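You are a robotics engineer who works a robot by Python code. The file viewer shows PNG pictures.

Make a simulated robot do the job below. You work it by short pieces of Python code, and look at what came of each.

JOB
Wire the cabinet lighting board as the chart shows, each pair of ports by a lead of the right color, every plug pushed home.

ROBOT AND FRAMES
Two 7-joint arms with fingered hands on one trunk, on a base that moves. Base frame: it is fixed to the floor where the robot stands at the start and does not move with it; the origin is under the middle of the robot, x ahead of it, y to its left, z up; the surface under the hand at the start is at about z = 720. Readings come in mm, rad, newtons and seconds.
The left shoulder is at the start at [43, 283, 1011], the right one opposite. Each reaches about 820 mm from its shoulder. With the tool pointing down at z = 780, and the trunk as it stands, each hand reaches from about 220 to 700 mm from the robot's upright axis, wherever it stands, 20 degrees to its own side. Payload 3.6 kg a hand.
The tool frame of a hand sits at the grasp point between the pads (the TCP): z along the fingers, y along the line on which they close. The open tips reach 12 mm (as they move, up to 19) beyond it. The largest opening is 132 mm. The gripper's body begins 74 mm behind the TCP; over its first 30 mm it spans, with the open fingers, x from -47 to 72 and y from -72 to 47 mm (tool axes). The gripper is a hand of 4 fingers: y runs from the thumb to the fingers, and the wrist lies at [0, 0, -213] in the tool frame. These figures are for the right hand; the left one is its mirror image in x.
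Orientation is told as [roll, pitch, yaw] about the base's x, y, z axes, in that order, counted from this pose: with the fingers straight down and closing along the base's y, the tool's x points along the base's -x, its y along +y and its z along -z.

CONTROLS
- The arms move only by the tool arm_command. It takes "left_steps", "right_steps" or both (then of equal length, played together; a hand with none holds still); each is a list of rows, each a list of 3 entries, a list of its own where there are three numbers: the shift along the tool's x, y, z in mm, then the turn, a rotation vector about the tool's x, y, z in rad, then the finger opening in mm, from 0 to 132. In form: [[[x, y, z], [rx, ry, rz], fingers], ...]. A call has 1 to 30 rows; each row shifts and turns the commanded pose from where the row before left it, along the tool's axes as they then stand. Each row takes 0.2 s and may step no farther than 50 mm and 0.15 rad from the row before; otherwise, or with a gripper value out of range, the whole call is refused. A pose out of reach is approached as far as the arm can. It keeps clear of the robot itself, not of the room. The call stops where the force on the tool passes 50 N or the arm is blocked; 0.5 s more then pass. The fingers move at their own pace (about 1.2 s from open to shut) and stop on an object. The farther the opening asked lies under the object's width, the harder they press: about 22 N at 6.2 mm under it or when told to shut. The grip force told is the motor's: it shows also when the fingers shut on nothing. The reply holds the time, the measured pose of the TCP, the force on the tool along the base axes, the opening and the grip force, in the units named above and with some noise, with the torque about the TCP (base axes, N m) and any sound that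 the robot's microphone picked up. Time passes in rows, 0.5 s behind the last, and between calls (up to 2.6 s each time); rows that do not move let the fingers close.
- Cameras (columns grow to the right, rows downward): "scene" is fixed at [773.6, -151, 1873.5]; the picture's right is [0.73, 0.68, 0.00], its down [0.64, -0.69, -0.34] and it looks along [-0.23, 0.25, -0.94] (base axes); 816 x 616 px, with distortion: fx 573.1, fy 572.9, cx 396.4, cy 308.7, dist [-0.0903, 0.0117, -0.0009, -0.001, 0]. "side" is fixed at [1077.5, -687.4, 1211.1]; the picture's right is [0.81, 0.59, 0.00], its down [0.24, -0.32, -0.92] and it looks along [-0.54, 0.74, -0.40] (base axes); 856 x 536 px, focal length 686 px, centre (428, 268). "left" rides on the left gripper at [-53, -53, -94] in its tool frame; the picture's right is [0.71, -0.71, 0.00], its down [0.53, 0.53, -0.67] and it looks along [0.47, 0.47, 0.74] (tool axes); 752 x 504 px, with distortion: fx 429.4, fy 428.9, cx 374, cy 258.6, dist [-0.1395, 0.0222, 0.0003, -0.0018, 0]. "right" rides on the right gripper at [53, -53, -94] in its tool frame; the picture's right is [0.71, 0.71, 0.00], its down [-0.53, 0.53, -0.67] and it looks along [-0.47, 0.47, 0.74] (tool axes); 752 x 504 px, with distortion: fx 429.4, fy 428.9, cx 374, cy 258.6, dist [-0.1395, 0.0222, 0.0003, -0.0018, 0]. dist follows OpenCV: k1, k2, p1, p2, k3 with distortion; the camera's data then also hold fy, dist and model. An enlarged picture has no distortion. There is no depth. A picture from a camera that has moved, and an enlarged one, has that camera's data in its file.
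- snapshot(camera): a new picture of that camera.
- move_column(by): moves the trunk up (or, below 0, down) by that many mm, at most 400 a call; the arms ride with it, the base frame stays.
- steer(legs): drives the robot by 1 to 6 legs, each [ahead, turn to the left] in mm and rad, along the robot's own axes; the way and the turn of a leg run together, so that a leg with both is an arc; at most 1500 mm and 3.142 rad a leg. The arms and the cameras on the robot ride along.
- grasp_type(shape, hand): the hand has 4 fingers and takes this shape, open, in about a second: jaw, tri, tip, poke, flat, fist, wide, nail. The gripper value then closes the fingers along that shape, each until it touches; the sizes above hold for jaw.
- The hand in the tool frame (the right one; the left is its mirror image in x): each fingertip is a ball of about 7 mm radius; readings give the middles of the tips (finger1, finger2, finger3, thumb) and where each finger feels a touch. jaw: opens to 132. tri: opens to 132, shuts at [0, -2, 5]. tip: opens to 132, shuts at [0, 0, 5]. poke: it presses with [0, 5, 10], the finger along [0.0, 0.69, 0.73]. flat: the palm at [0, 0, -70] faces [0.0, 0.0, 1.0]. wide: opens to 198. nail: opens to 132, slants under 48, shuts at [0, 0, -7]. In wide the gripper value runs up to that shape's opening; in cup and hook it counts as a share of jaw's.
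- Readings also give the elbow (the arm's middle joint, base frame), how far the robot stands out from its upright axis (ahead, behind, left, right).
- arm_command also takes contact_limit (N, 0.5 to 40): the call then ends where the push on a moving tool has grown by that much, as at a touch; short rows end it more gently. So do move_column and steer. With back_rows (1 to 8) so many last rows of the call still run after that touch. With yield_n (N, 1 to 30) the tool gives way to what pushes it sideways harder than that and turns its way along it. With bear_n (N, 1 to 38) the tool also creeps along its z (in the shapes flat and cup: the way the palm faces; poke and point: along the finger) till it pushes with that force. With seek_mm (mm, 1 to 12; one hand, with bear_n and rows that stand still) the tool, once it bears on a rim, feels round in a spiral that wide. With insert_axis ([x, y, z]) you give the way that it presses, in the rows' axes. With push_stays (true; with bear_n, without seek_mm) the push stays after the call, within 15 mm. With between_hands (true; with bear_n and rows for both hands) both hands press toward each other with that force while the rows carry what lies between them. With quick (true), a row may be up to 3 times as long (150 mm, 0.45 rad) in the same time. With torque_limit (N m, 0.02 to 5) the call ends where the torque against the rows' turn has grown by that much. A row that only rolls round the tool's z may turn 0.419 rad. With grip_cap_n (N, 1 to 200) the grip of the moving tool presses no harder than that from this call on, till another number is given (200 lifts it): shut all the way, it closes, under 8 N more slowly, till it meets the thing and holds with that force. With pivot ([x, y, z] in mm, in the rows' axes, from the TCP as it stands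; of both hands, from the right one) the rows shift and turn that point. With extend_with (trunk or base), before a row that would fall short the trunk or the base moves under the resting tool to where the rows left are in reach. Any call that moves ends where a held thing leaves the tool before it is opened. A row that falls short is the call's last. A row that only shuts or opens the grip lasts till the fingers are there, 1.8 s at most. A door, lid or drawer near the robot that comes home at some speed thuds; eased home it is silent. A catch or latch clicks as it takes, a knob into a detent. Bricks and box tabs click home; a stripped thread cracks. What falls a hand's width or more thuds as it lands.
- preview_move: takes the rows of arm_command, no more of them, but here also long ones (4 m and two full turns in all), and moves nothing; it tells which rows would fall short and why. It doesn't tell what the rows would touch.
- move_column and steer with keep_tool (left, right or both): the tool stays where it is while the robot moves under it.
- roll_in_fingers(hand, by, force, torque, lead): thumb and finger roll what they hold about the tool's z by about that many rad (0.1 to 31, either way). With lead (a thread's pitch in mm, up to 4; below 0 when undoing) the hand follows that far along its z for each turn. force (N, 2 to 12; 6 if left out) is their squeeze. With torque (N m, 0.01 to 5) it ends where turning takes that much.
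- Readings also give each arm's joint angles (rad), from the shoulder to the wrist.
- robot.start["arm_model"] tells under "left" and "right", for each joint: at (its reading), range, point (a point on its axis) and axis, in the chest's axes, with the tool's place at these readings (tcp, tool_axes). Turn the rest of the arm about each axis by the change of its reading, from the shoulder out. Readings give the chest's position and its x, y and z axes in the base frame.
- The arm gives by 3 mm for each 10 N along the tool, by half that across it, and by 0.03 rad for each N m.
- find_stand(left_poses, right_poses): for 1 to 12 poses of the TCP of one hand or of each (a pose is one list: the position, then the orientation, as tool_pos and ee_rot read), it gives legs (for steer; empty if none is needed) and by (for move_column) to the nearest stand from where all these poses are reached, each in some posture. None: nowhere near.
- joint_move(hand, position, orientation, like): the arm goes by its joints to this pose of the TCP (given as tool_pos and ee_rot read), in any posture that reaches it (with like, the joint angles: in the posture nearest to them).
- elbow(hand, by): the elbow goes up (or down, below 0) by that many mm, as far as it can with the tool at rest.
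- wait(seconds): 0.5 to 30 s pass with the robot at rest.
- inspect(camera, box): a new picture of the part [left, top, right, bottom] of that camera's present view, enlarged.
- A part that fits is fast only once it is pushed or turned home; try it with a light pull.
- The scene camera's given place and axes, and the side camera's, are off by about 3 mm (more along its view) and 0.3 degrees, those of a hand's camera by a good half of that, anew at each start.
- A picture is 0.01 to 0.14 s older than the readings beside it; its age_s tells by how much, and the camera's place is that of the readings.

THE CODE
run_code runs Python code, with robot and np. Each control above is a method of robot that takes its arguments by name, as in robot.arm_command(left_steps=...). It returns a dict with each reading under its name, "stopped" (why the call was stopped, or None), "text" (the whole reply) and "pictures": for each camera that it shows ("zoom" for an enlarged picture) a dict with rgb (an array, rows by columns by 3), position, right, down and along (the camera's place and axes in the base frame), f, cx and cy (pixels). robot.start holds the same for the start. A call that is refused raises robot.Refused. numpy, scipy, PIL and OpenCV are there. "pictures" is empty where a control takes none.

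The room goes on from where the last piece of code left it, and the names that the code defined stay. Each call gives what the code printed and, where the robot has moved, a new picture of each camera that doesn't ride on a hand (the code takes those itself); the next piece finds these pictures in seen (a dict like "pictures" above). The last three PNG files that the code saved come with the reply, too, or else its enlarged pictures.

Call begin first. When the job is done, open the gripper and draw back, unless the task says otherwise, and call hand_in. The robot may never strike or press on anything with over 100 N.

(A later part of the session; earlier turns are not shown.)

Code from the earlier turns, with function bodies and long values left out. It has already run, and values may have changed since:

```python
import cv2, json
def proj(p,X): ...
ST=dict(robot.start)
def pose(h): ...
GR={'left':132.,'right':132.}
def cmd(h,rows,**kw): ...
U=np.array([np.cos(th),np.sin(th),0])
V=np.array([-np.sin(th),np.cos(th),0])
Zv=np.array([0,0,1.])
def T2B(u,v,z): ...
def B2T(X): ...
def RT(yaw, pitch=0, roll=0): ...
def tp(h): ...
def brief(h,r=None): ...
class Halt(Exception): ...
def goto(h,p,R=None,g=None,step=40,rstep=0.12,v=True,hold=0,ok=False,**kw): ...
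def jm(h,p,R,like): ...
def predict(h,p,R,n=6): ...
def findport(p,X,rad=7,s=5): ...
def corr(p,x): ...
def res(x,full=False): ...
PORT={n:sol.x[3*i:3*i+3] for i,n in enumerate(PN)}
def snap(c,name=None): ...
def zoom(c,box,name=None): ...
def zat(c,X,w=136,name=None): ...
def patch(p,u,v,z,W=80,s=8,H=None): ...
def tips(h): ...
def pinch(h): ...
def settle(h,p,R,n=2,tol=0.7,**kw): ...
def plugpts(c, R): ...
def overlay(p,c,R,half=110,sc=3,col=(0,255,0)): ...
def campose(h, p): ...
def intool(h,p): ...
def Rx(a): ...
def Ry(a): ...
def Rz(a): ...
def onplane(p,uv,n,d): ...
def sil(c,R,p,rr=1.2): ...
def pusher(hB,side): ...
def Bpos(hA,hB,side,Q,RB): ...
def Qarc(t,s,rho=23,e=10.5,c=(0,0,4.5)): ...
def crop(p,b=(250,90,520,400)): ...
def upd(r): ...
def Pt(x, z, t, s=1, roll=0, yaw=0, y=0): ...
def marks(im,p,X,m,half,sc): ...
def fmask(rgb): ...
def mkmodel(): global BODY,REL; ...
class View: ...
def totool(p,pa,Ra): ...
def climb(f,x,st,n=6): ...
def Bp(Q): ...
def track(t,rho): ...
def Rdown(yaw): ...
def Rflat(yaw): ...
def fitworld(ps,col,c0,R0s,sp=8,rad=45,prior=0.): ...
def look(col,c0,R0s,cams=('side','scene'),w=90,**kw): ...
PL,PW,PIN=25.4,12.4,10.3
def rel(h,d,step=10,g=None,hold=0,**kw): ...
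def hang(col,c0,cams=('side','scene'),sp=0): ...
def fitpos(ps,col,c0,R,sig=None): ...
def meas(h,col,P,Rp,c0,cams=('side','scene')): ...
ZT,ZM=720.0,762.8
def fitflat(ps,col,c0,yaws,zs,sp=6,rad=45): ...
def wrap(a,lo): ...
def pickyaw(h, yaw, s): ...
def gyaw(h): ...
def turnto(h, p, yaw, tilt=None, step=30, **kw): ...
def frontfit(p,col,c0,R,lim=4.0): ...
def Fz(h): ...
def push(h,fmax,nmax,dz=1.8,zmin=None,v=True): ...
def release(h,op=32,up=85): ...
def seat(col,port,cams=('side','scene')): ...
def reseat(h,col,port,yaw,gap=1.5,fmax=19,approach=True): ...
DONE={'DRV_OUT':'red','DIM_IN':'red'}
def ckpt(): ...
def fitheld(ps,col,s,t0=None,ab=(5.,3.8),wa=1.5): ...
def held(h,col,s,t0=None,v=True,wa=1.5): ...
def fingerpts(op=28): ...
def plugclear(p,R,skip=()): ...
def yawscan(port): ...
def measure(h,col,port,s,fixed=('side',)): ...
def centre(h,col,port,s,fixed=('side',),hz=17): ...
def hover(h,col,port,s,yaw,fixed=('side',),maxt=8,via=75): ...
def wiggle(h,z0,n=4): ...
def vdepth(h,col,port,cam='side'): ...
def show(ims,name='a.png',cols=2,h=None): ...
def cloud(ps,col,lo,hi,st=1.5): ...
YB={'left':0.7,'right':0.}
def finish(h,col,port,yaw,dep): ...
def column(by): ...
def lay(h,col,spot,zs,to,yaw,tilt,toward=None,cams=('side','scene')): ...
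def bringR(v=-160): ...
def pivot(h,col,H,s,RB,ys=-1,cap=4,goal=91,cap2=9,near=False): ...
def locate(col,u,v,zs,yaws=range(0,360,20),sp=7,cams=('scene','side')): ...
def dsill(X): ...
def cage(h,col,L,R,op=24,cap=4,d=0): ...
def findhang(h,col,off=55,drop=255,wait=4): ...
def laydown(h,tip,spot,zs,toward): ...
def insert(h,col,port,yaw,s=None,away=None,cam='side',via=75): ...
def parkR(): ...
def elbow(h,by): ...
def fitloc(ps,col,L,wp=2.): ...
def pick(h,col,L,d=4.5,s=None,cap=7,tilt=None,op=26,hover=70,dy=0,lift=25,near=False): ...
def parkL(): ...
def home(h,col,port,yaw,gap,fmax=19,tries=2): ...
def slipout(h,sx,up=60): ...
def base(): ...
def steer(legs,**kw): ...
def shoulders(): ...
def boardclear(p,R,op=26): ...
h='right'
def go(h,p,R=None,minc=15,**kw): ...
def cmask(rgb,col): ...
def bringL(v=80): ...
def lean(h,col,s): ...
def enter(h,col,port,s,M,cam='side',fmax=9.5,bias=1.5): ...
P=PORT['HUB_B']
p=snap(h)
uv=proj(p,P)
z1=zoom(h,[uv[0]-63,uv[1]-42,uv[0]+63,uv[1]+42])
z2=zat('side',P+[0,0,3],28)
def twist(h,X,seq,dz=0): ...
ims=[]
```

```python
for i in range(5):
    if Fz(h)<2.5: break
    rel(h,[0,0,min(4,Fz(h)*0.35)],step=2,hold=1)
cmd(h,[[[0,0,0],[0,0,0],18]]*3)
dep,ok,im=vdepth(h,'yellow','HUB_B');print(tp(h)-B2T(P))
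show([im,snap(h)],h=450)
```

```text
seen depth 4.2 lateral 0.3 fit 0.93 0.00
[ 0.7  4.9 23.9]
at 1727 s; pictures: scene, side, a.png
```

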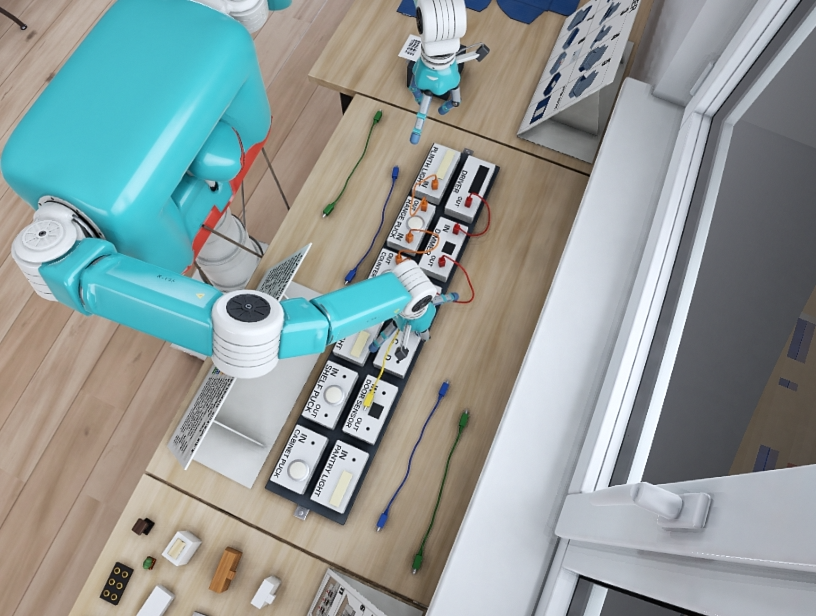

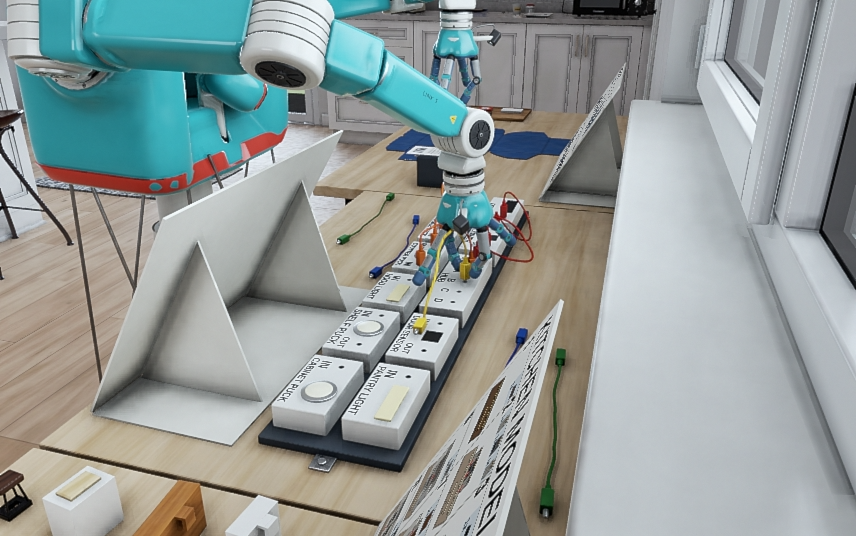

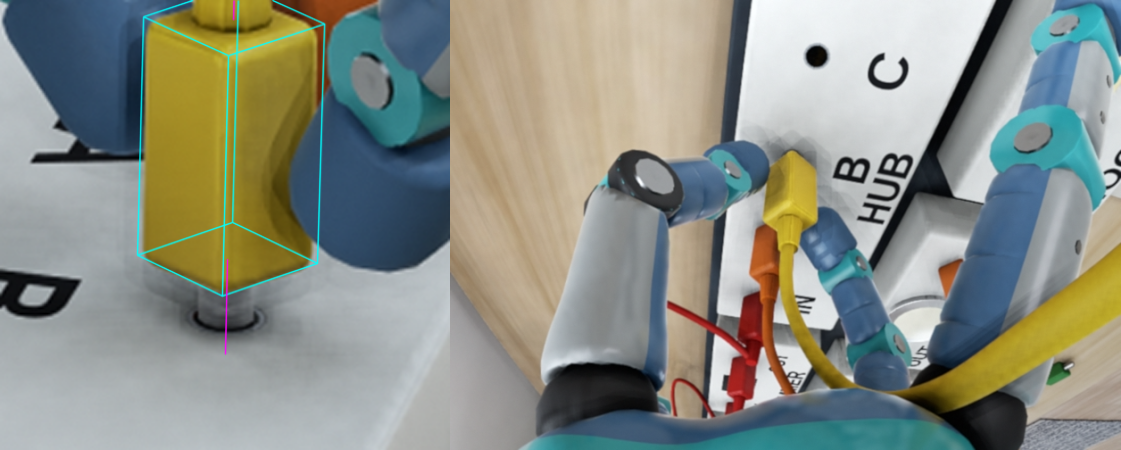

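```python
cmd(h,[[[0,0,0],[0,0,0],26]]*2)
home(h,'yellow','HUB_B',55,6.0,fmax=20)
r=rel(h,[0,0,100],step=5,contact_limit=2.5);assert not r['stopped']
go(h,T2B(520,-400,1060),None,v=False)
x,im2=seat('yellow','HUB_B');L=locate('yellow',541,-232,ZM)
show(im2+L['ims']+[zat('scene',T2B(540,-150,800),170)],cols=3,h=450)
```

```text
regrip [ 1.   2.1 27.7] [0.7 0.8 5. ] [ 0.6 -0.1  0.4]
  push 27.6/0.0 26.5/3.4 26.3/5.1 25.3/8.1 25.0/9.9 24.1/11.4 23.7/13.6 23.4/15.8 20.4/13.1 19.9/15.9 18.9/19.4 18.5/20.9 F [-2.5 -2.  20.9] T [0.01, 0.05, 0.0]
HUB_B yellow gap 0.4 yaw 55 score 696
flat [ 541.7 -235.1  769. ] yaw 271.2 653
  clear [(-20, 62), (-10, 58), (0, 60), (10, 68), (20, 80)]
at 1761 s; pictures: scene, side, a.png
```

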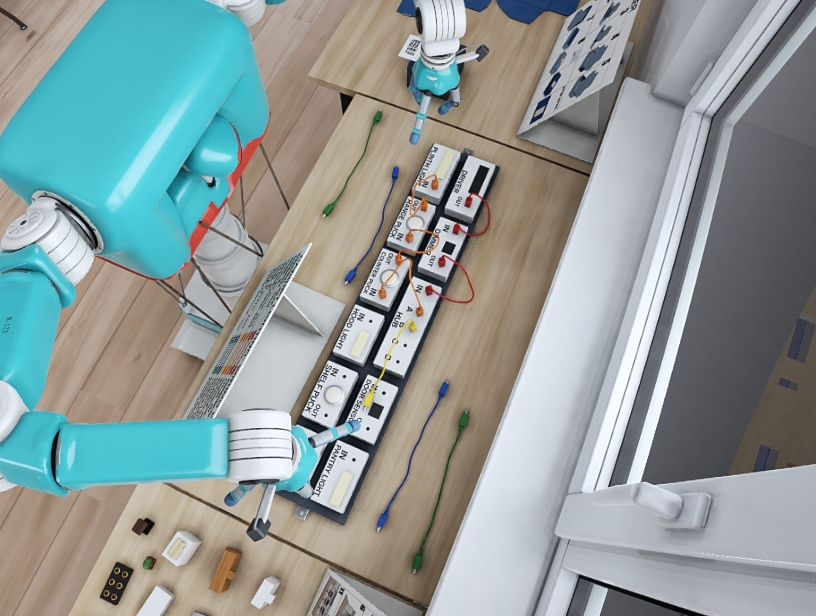

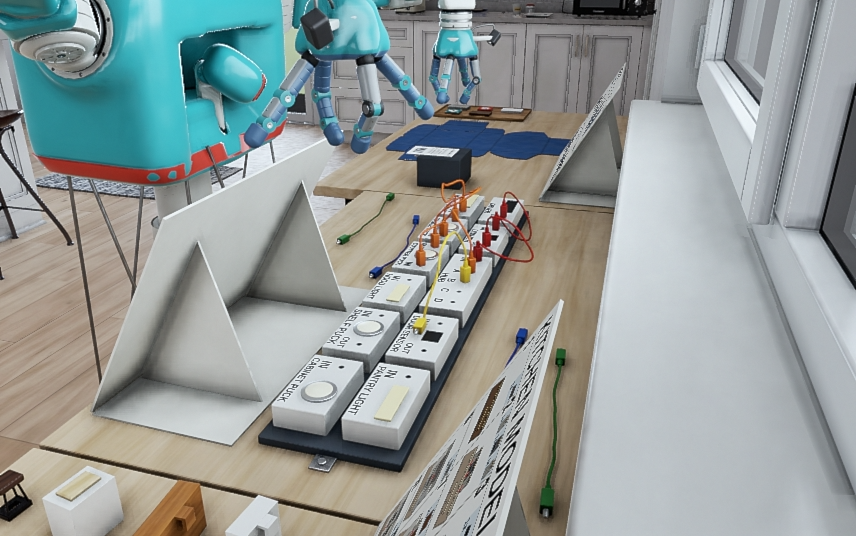

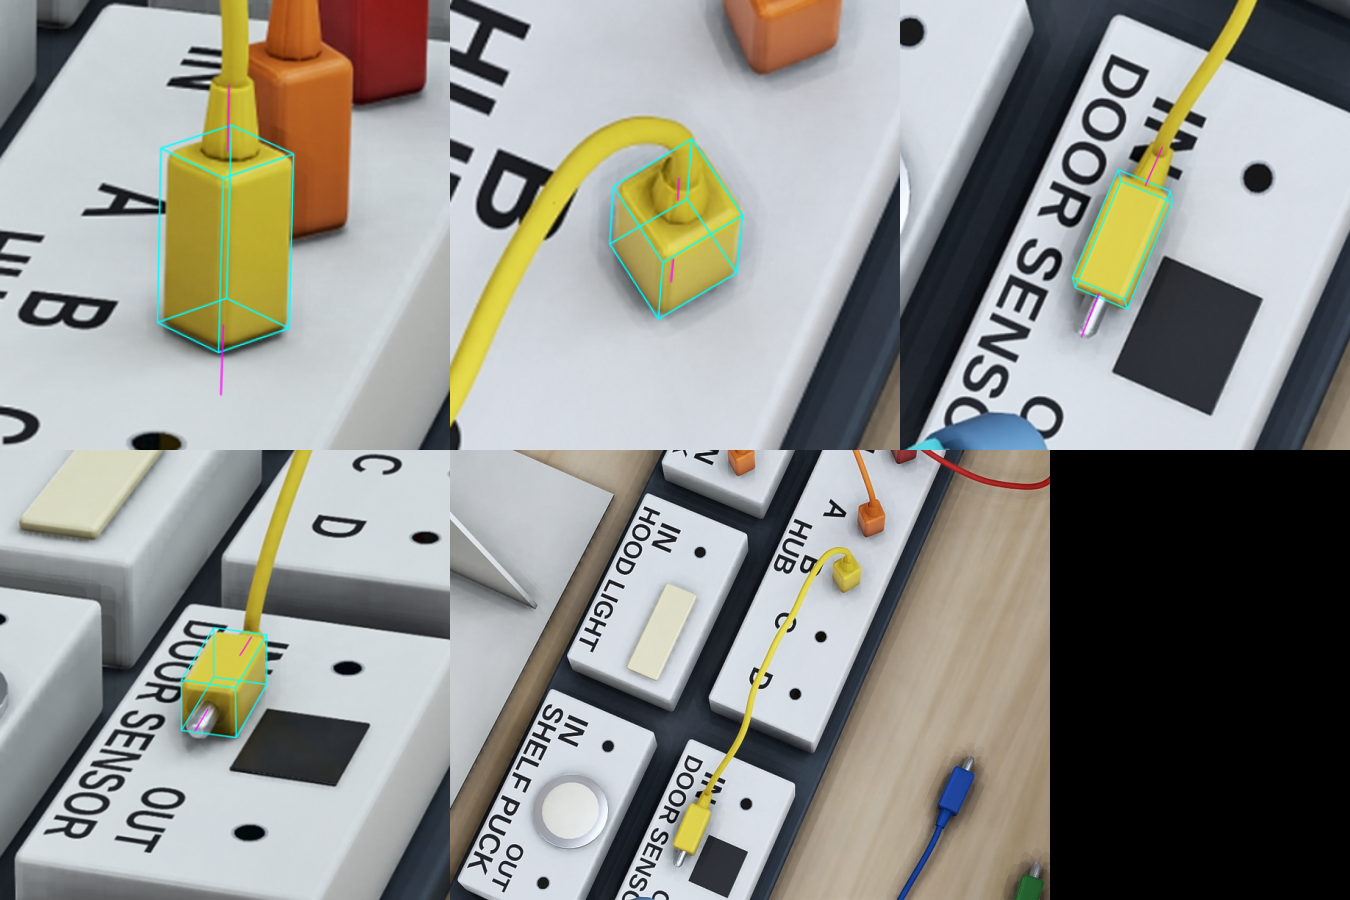

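```python
turnto(h,T2B(545,-260,980),-75)
H=pick(h,'yellow',L,d=5.5,op=23,hover=90,dy=14,lift=20);brief(h)
rel(h,[0,0,45],step=10)
turnto(h,T2B(535,-150,900),0,Rx(-40),step=15);brief(h)
H2=held(h,'yellow',-1)
show(H['ims']+H2['ims']+[snap(h),zat('side',T2B(530,-120,850),260)],cols=3,h=420)
```

```text
clearance to plugs 68
  loc [ 543.4 -236.   769. ] yaw 271.4 326
  loc [ 541.7 -236.4  769. ] yaw 271.4 338
  touch at 10.9 held [5.  3.1 8.3 0.3 5.2 3.4] tip [-27.2  -1.1   7.6] 301 op 10.1
r [ 541.5 -231.1  793.8] rpy [  0.3   0.3 -74.6] F [ 0.7 -0.8  0.2] op 10.1 gf 6.7 clr 101 188 q [ 1.7  0.7 -2.2  1.5  2.  -0.8  0.6]  
r [ 536.1 -150.4  899.3] rpy [40.2  0.1 -0.2] F [-0.3 -0.1  0.2] op 9.9 gf 6.9 clr 93 192 q [ 1.4  1.  -1.5  1.6  2.2 -0.8 -1.1]  
held [4.8 3.1 8.9 0.1 3.9 3.3] tip [-27.   -1.2   7.9] 302 op 9.9
at 1782 s; pictures: scene, side, a.png
```

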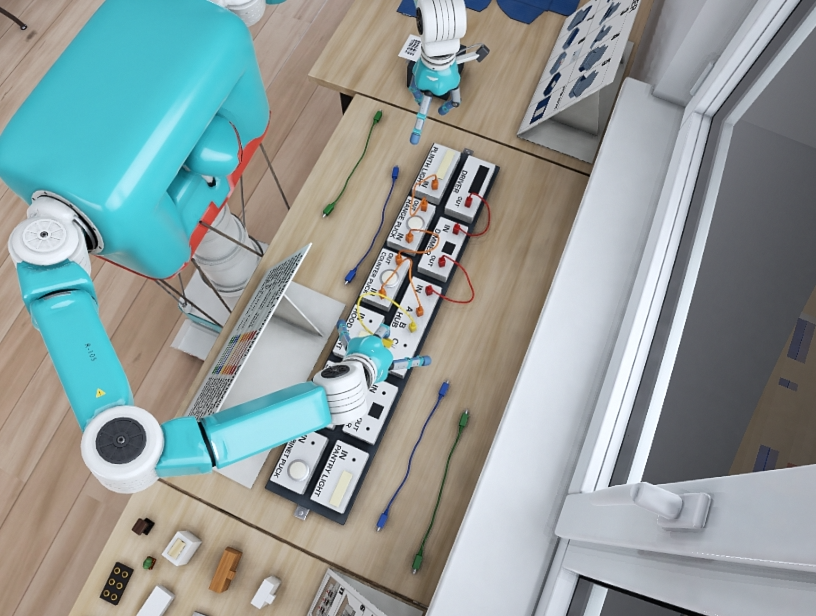

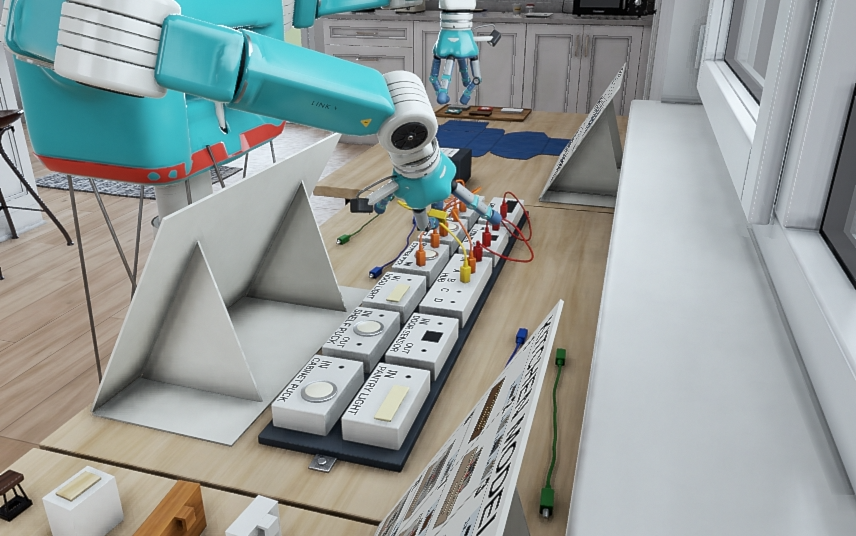

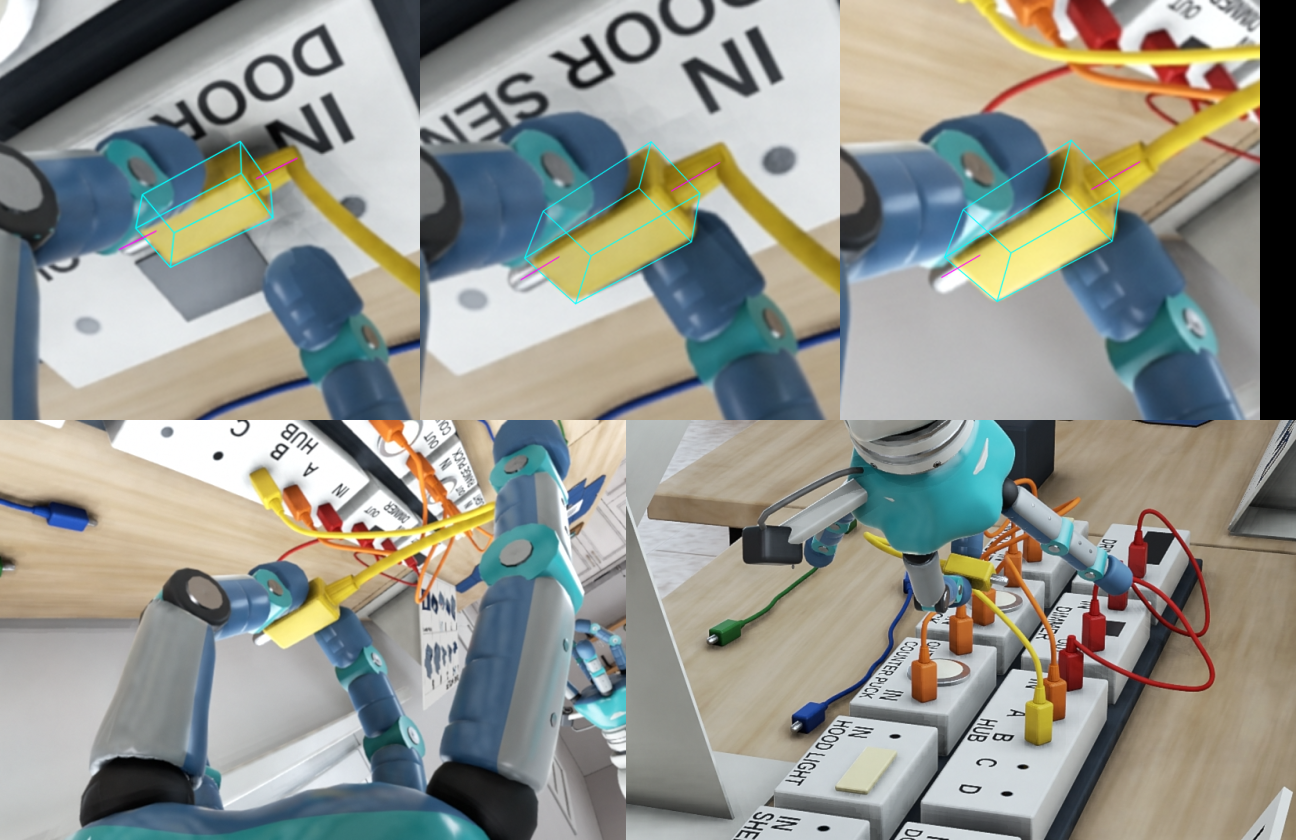

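```python
bringL(60);H=pivot(h,'yellow',H2,-1,RT(90),ys=1);parkL();yawscan('HOOD_IN')
for y in(-50,55,-125): print(y,[predict(h,PORT['HOOD_IN']+[0,0,z],RT(y))[0] for z in(25,80,110)])
show(H['seq'],cols=5,h=330)
```

```text
pivot 11:8(1N) 28:18(1N) 45:41(1N) 62:55(1N) 79:80(1N) 86:94(1N)
held [ 3.2  3.8 88.3  1.   0.8  0.4] tip [ 3.   1.  26.8] 259 op 8.0
HOOD_IN -90:-8 -80:-3 -70:6 -60:16 -50:26 -40:22 -30:16 -20:9 -10:5 0:1 10:-13 20:-4 30:-8 40:-2 50:12 60:16 70:6 80:-3
-50 [[39, 204], [14, 204], [0, 204]]
55 [[57, 198], [60, 198], [60, 199]]
-125 [[33, 207], [19, 207], [13, 207]]
at 1804 s; pictures: scene, side, a.png
```

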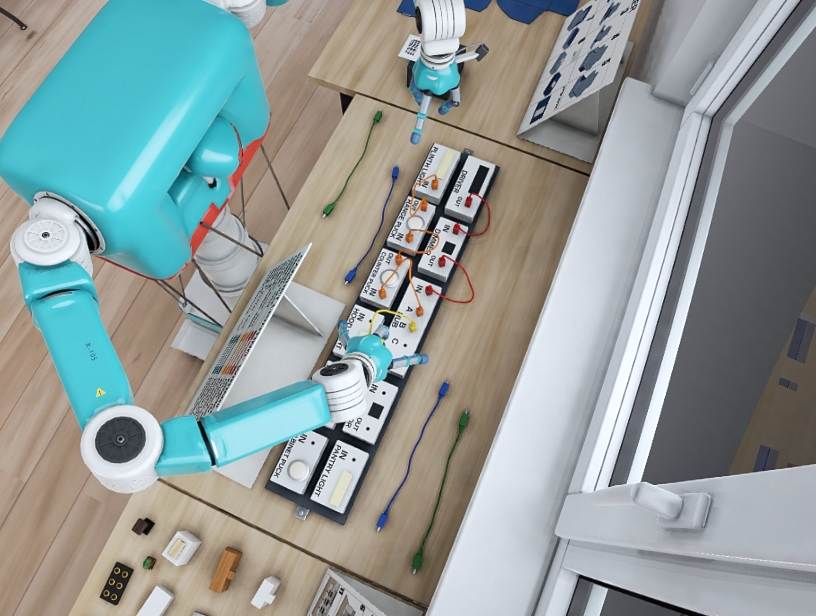

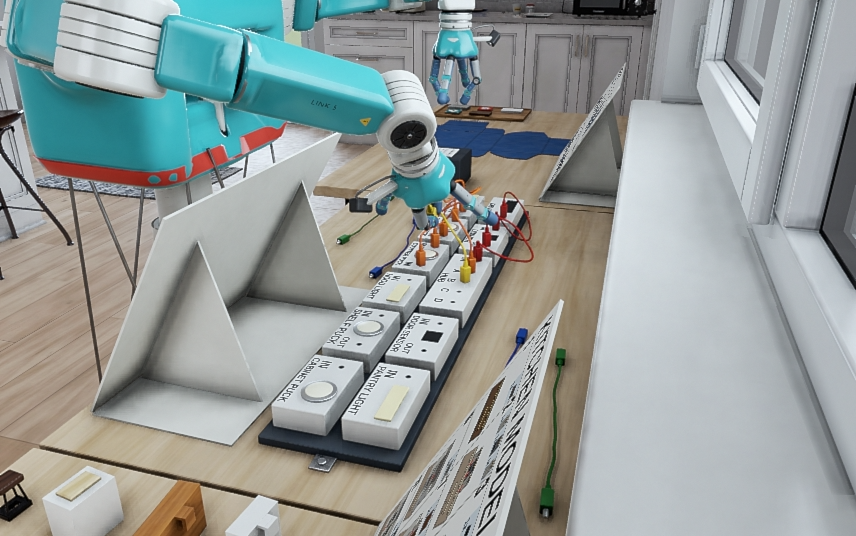

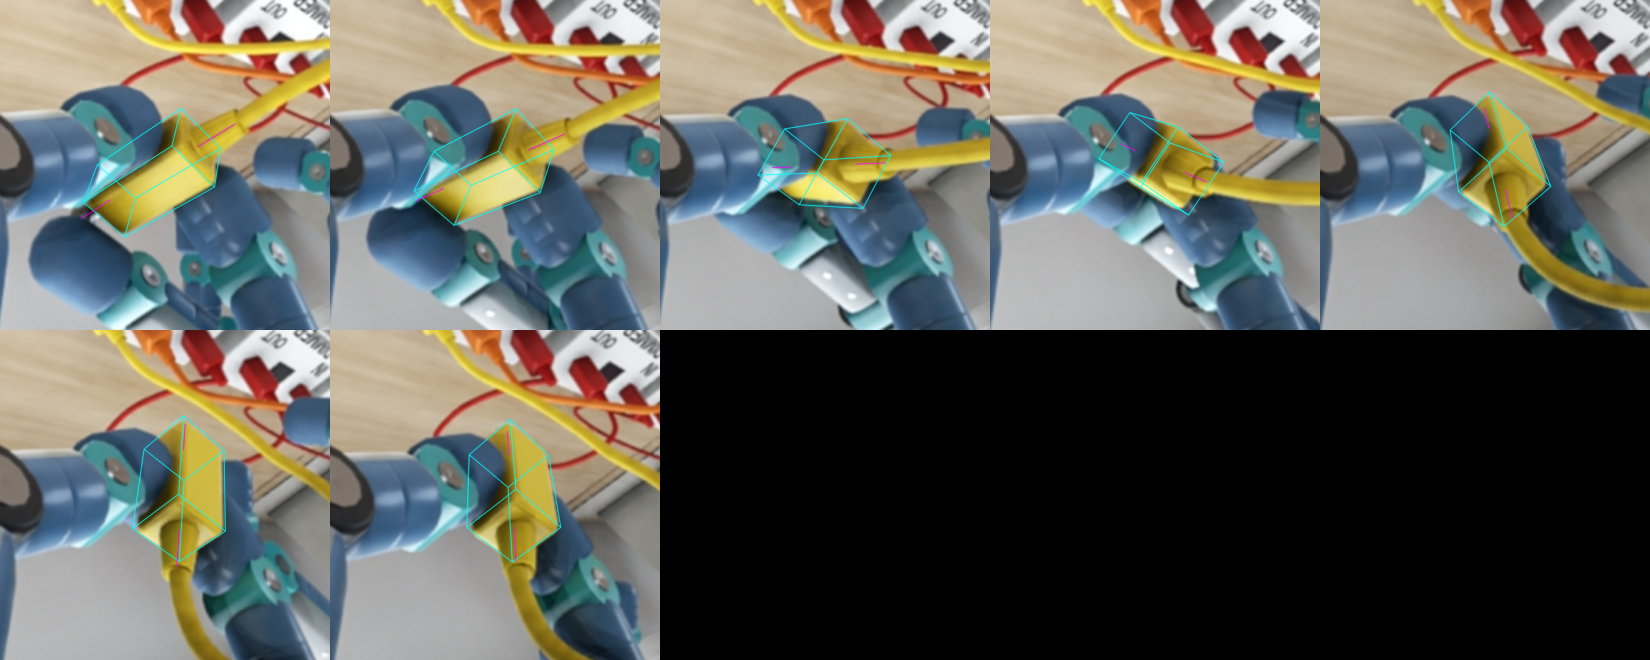

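```python
def enter(h,col,port,s,M,cam='side',fmax=9.,bias=1.0):
    P=PORT[port];z0=tp(h)[2]-M['e'][2];R=pose(h)[1];ims=[];log=[];tw=0
    cmd(h,[[[0,0,0],[0,0,0],0]],grip_cap_n=17)
    rel(h,-M['e']*[0.6,0.6,0]+R[:,1]*[1,1,0]*YB[h]+[0,0,-(M['e'][2]-2.5)],step=3,hold=1)
    for k in range(18):
        d=np.array([0,0,-1.4]);Fl=np.array(ST[h+'_contact_force']);yv=R[:,1]*[1,1,0];f=Fz(h)
        if f>1.8:
            a,x,H=lean(h,col,s);d+=x*np.clip((a-s*bias)*0.3,-1,1)
            if abs(Fl@yv)>1.2: d+=0.15*(Fl@yv)*yv
            dep,ok,im=vdepth(h,col,port,cam);ims.append(im);log.append('F%.1f lean%.1f'%(f,a))
            if ok and dep>=(3.9 if tw<2 else 3.5) and f>5: print('  ',log);return dep,ims
            if not ok or H['x'][0]<-0.5 or ST[h+'_opening']<4 or tw>4 or (f>5.5 and dep<1.0): break
            if f>fmax: d[2]=-0.01
            if f>5.5: rel(h,d,step=0.9);twist(h,P,[3,3,-3,-3,-3,-3,3,3]);tw+=1;log.append('tw');continue
        if tp(h)[2]<z0-11: break
        rel(h,d,step=0.9,hold=2)
    print('  ',log);show(ims[-6:]+[snap(h)],cols=4,h=400);raise Halt('not entered')
go(h,T2B(545,-140,880),RT(0),step=12,v=False)
turnto(h,T2B(540,-125,875),-122,step=12);brief(h)
go(h,T2B(490,-95,850),None,step=10)
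M=hover(h,'yellow','HOOD_IN',-1,-122,via=45);brief(h)
show(M['ims']+[snap(h),zat('side',PORT['HOOD_IN']+[0,0,40],220)],cols=2,h=450)
```

```text
r [ 540.8 -125.4  874.1] rpy [   0.     0.2 -122. ] F [ 0.9 -0.1 -0.7] op 6.4 gf 9.3 clr 121 190 q [ 1.9  0.6 -2.1  1.4  2.1 -0.9  1.5]  
r [488.9 -95.1 851.7] rpy [   0.1    0.1 -121.9] F [ 0.5 -0.6 -0.4] op 6.2 gf 9.0 clr 69 241 q [ 1.9  0.5 -2.1  1.6  2.  -0.8  1.7]  
  e [ 0.7  0.3 16.4] | pose [-0.1 -0.3 16.9] hand -1.1 side [ 1.  -0.6] 0.36 0.01 (rejected) | [ 3.4  3.8 88.3] ax [ 0. -0.]
  e [ 0.4  0.7 17.2] | pose [ 0.1  0.5 17.4] hand -0.4 side [ 0.1 -1.5] 0.36 0.01 (rejected) | [ 3.3  3.9 88.7] ax [0. 0.]
  e [ 0.  -0.9 16.5] | pose [-0.5 -1.4 16.9] hand -0.8 side [ 0.5 -0.5] 0.36 0.01 (rejected) | [ 3.3  3.9 88.4] ax [ 0. -0.]
  e [-0.  -1.  16.3] | pose [-0.4 -1.5 16.8] hand -0.6 side [ 0.5 -0.4] 0.36 0.01 (rejected) | [ 3.4  3.8 88.2] ax [ 0. -0.]
  e [-0.5  1.  17. ] | pose [-0.8  1.  16.8] hand -0.4 side [ 0.2 -0.9] 0.36 0.01 (rejected) | [ 3.4  3.8 88.3] ax [ 0. -0.]
r [475.3 -87.2 806.9] rpy [   0.3    1.7 -122.3] F [ 0.5  0.1 -0.1] op 6.2 gf 9.3 clr 53 256 q [ 1.9  0.4 -2.2  1.6  1.9 -0.7  1.9]
at 1817 s; pictures: scene, side, a.png
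```

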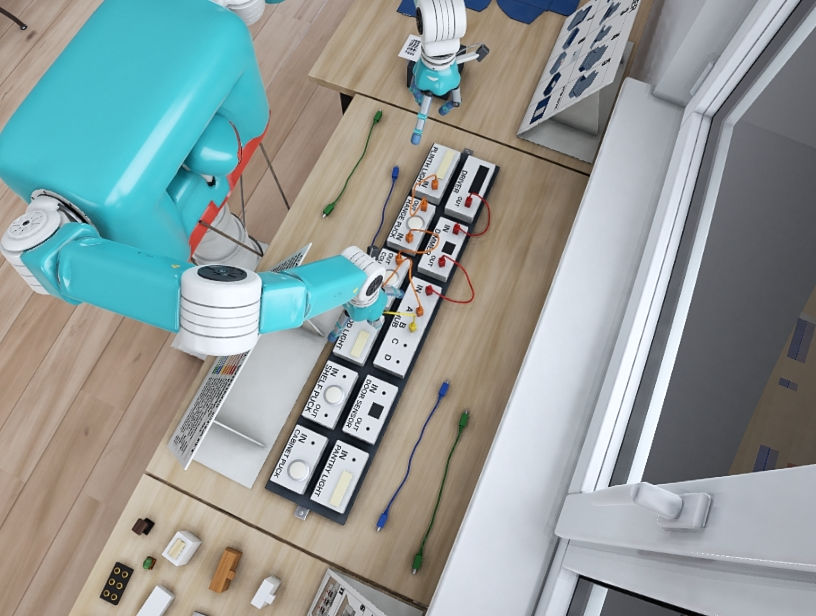

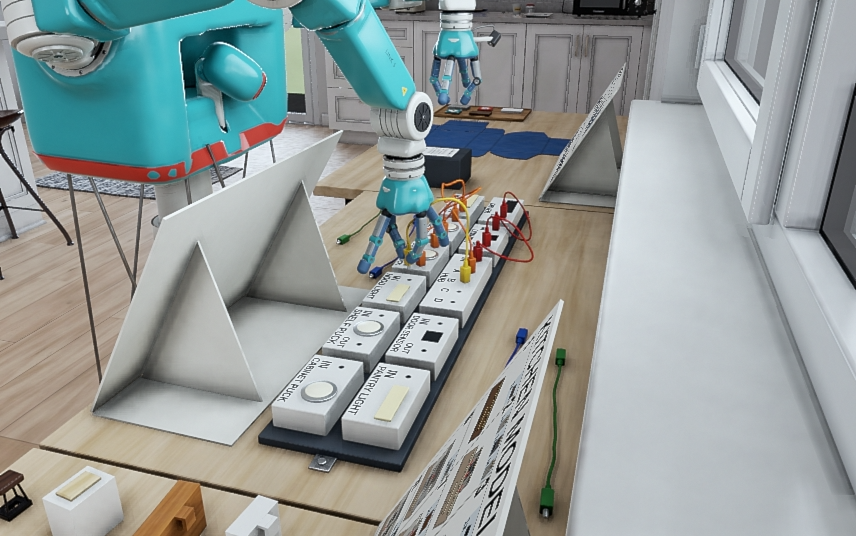

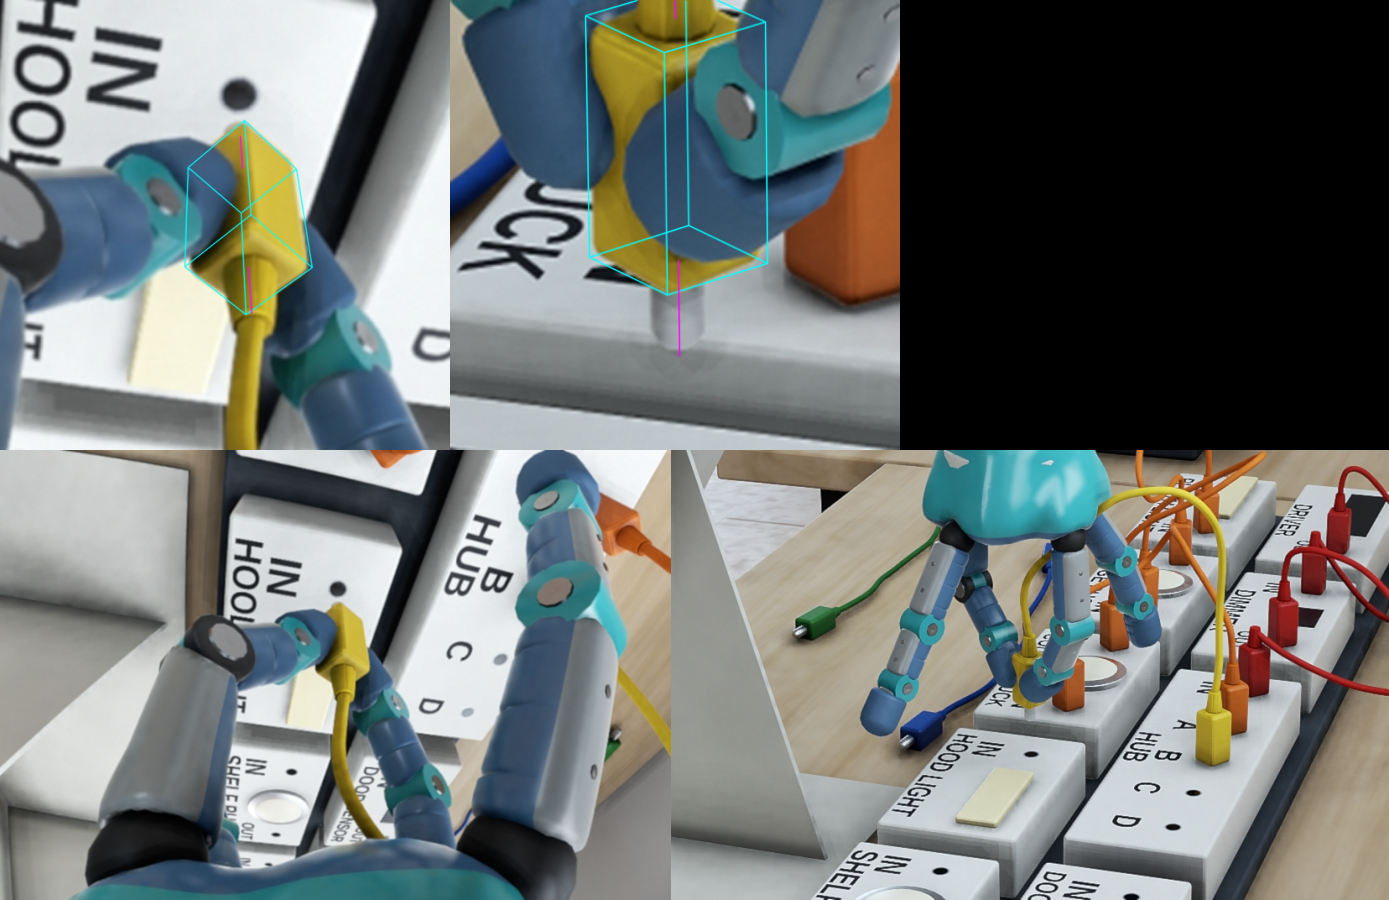

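```python
_vd0=vdepth
def vdepth(h,col,port,cam='side'):
    P=PORT[port];R=pose(h)[1];Rp=np.c_[-Zv,R[:,1],np.cross(-Zv,R[:,1])]
    z=zat(cam,P+[0,0,12],60) if cam in('side','scene') else snap(cam)
    a,b,x,fr,bad,im=frontfit(z,col,P+[0,0,PL/2+7],Rp,lim=6)
    dep=PIN-7-x[1]/b[2];print('  seen depth %.1f lateral %.1f fit %.2f %.2f'%(dep,x[0],fr,bad));return dep,(fr>0.22 and bad<0.15),im
dep,ims=enter(h,'yellow','HOOD_IN',-1,M)
show(ims[-4:],cols=4,h=400)
```

```text
seen depth 2.0 lateral 0.5 fit 0.30 0.01
  seen depth 3.6 lateral 0.7 fit 0.29 0.01
  seen depth 4.9 lateral 0.7 fit 0.28 0.01
  seen depth 5.3 lateral 0.7 fit 0.27 0.01
   ['F2.2 lean-1.6', 'F3.0 lean-2.3', 'F4.5 lean-2.6', 'F6.9 lean-2.2']
at 1826 s; pictures: scene, side, a.png
```

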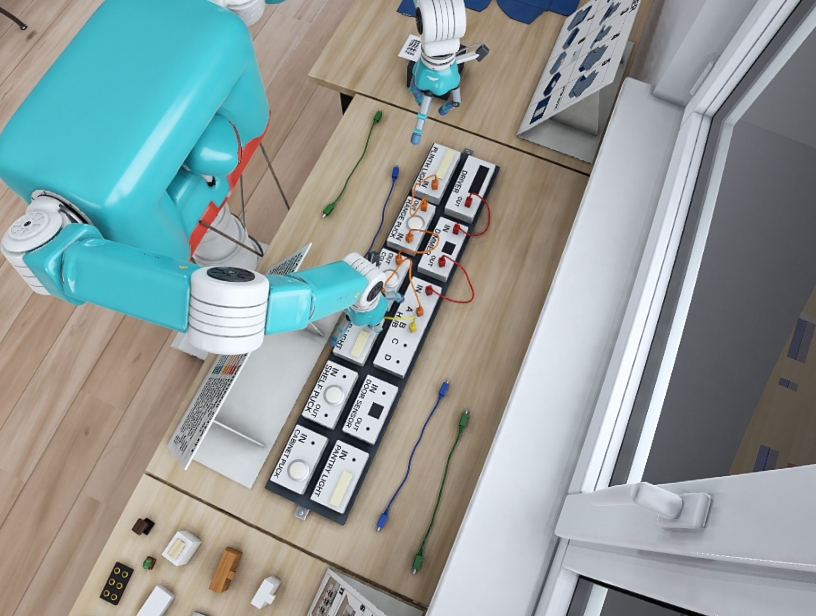

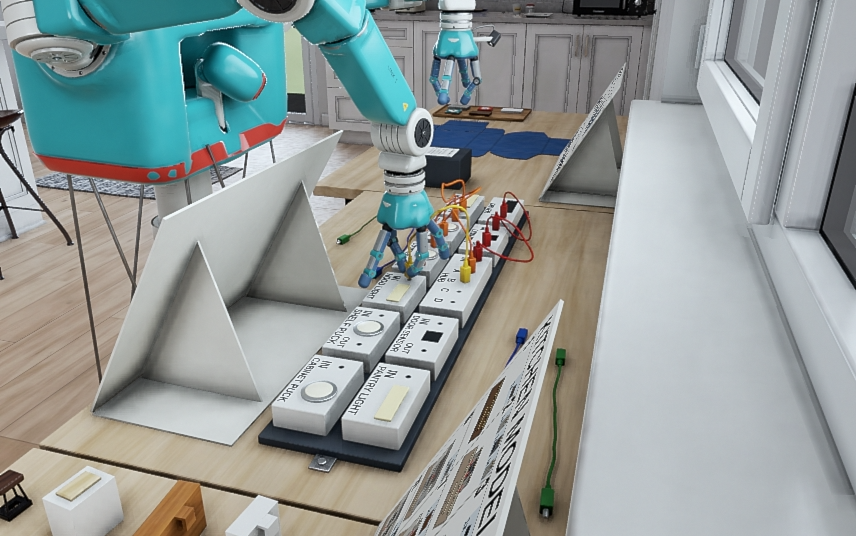

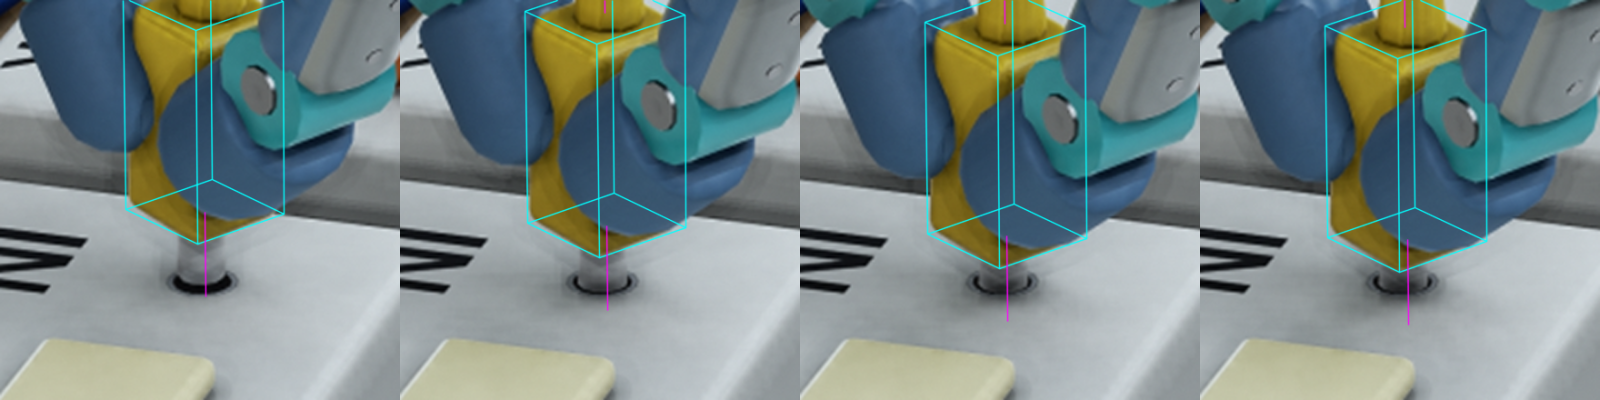

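```python
release(h,op=26,up=3);home(h,'yellow','HOOD_IN',-122,max(0,PIN-dep))
i0=zat('side',PORT['HOOD_IN']+[0,0,40],160)
r=rel(h,[0,0,25],step=4,contact_limit=2.5);assert not r['stopped']
r=rel(h,T2B(-3,-25,45),step=4,contact_limit=2.5);assert not r['stopped']
r=rel(h,T2B(30,-20,45),step=5,contact_limit=2.5);assert not r['stopped'];brief(h)
go(h,T2B(550,-330,1050),None,v=False)
ims=[i0]
for n in('HOOD_IN','HUB_B','HUB_A','CNT_IN'): ims+=seat(DONE[n],n)[1]
show(ims,cols=4,h=400)
```

```text
regrip [-0.1 -1.1 28.5] [0.1 0.7 4.8] [-1.3  0.7 -0.8]
  push 27.7/0.2 27.2/3.8 27.0/4.8 25.1/7.9 24.5/9.3 24.1/11.7 21.2/9.1 20.8/11.5 20.6/14.6 18.6/17.9 18.3/20.4 F [-2.4  0.2 20.4] T [-0.03, -0.01, -0.01]
r [ 504.3 -130.4  900.1] rpy [  -0.5    0.1 -122.1] F [0.6 0.5 0.2] op 25.9 gf 0.0 clr 87 224 q [ 2.   0.6 -2.1  1.6  2.1 -0.9  1.6]  
HOOD_IN yellow gap 0.1 yaw 55 score 681
HUB_B yellow gap 0.3 yaw 55 score 689
HUB_A orange gap 0.4 yaw 42 score 439
CNT_IN orange gap 0.3 yaw 48 score 694
at 1859 s; pictures: scene, side, a.png
```

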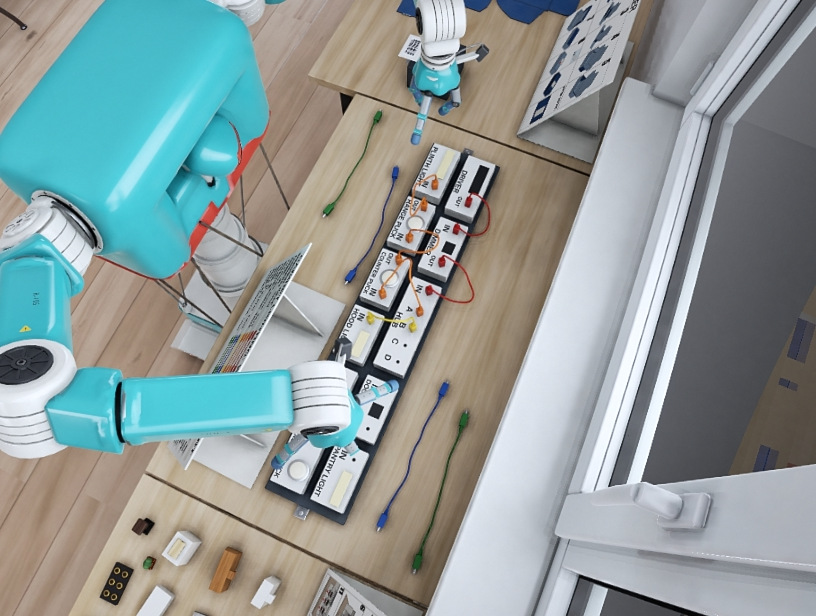

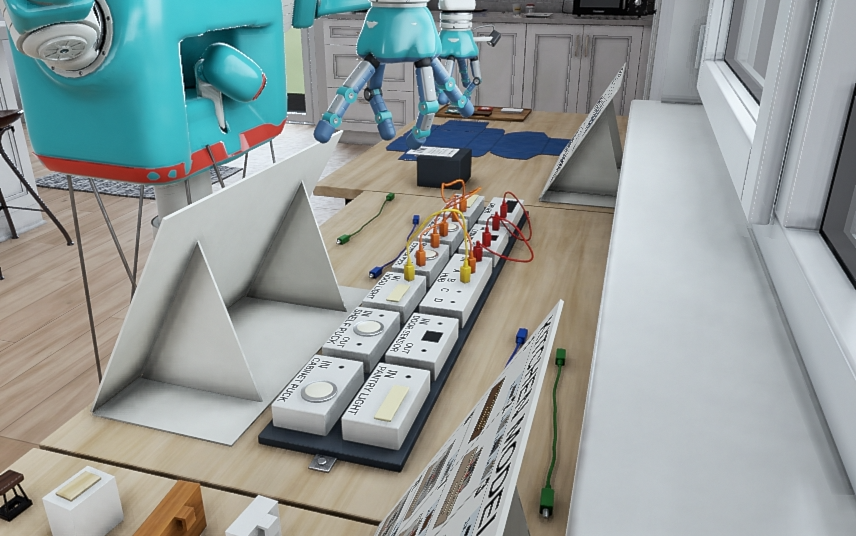

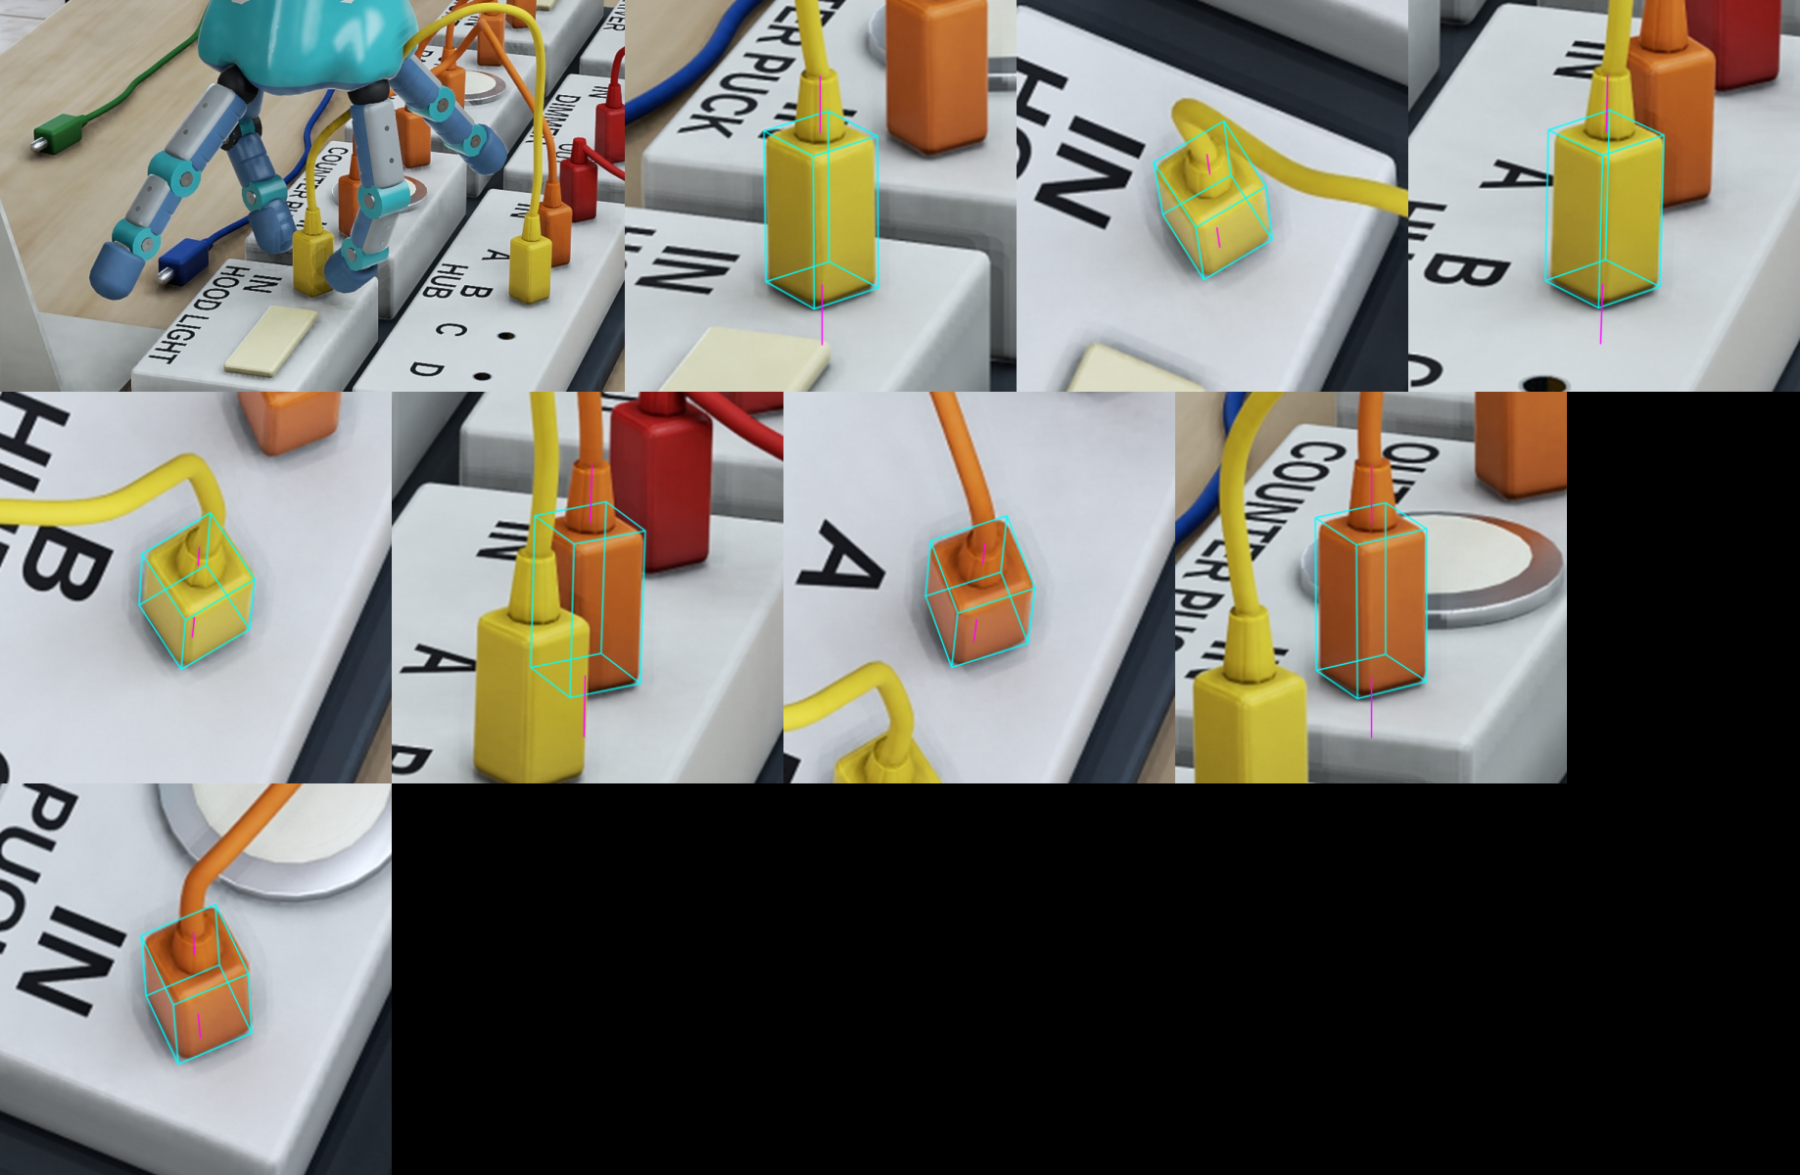

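```python
go('right',T2B(480,-420,1120),None,v=False);turnto('right',T2B(480,-420,1120),90)
go('left',T2B(430,450,980),None,v=False)
L=locate('blue',372,280,ZT)
y=pickyaw('left',L['yaw'],1);R=RT(y);tg=L['c']-L['R'][:,0]*5.5+[0,0,5.5]
print(y,boardclear(tg,R,22),plugclear(tg,R),predict('left',tg+[0,0,90],R))
for p in L['ps']:
    uv=np.round(proj(p,L['c'])).astype(int);print(cv2.cvtColor(p['rgb'],cv2.COLOR_RGB2HSV)[uv[1]-12:uv[1]+13:12,uv[0]].tolist())
show(L['ims']+[zat('scene',T2B(370,150,730),260)],cols=3,h=450)
```

```text
flat [374.  279.8 726.2] yaw 104.0 598
  clear [(-20, 41), (-10, 44), (0, 49), (10, 49), (20, 35)]
-76.01004664872698 2.388830044324509 45.65524633176309 ([235, 268], np.float64(6.080976613473255e-05), array([ 1. ,  1.2, -1.2,  2.2, -1.9,  1.4, -1.7]))
[[110, 207, 161], [111, 206, 161], [111, 206, 162]]
[[111, 186, 160], [111, 227, 91], [111, 218, 152]]
at 1870 s; pictures: scene, side, a.png
```

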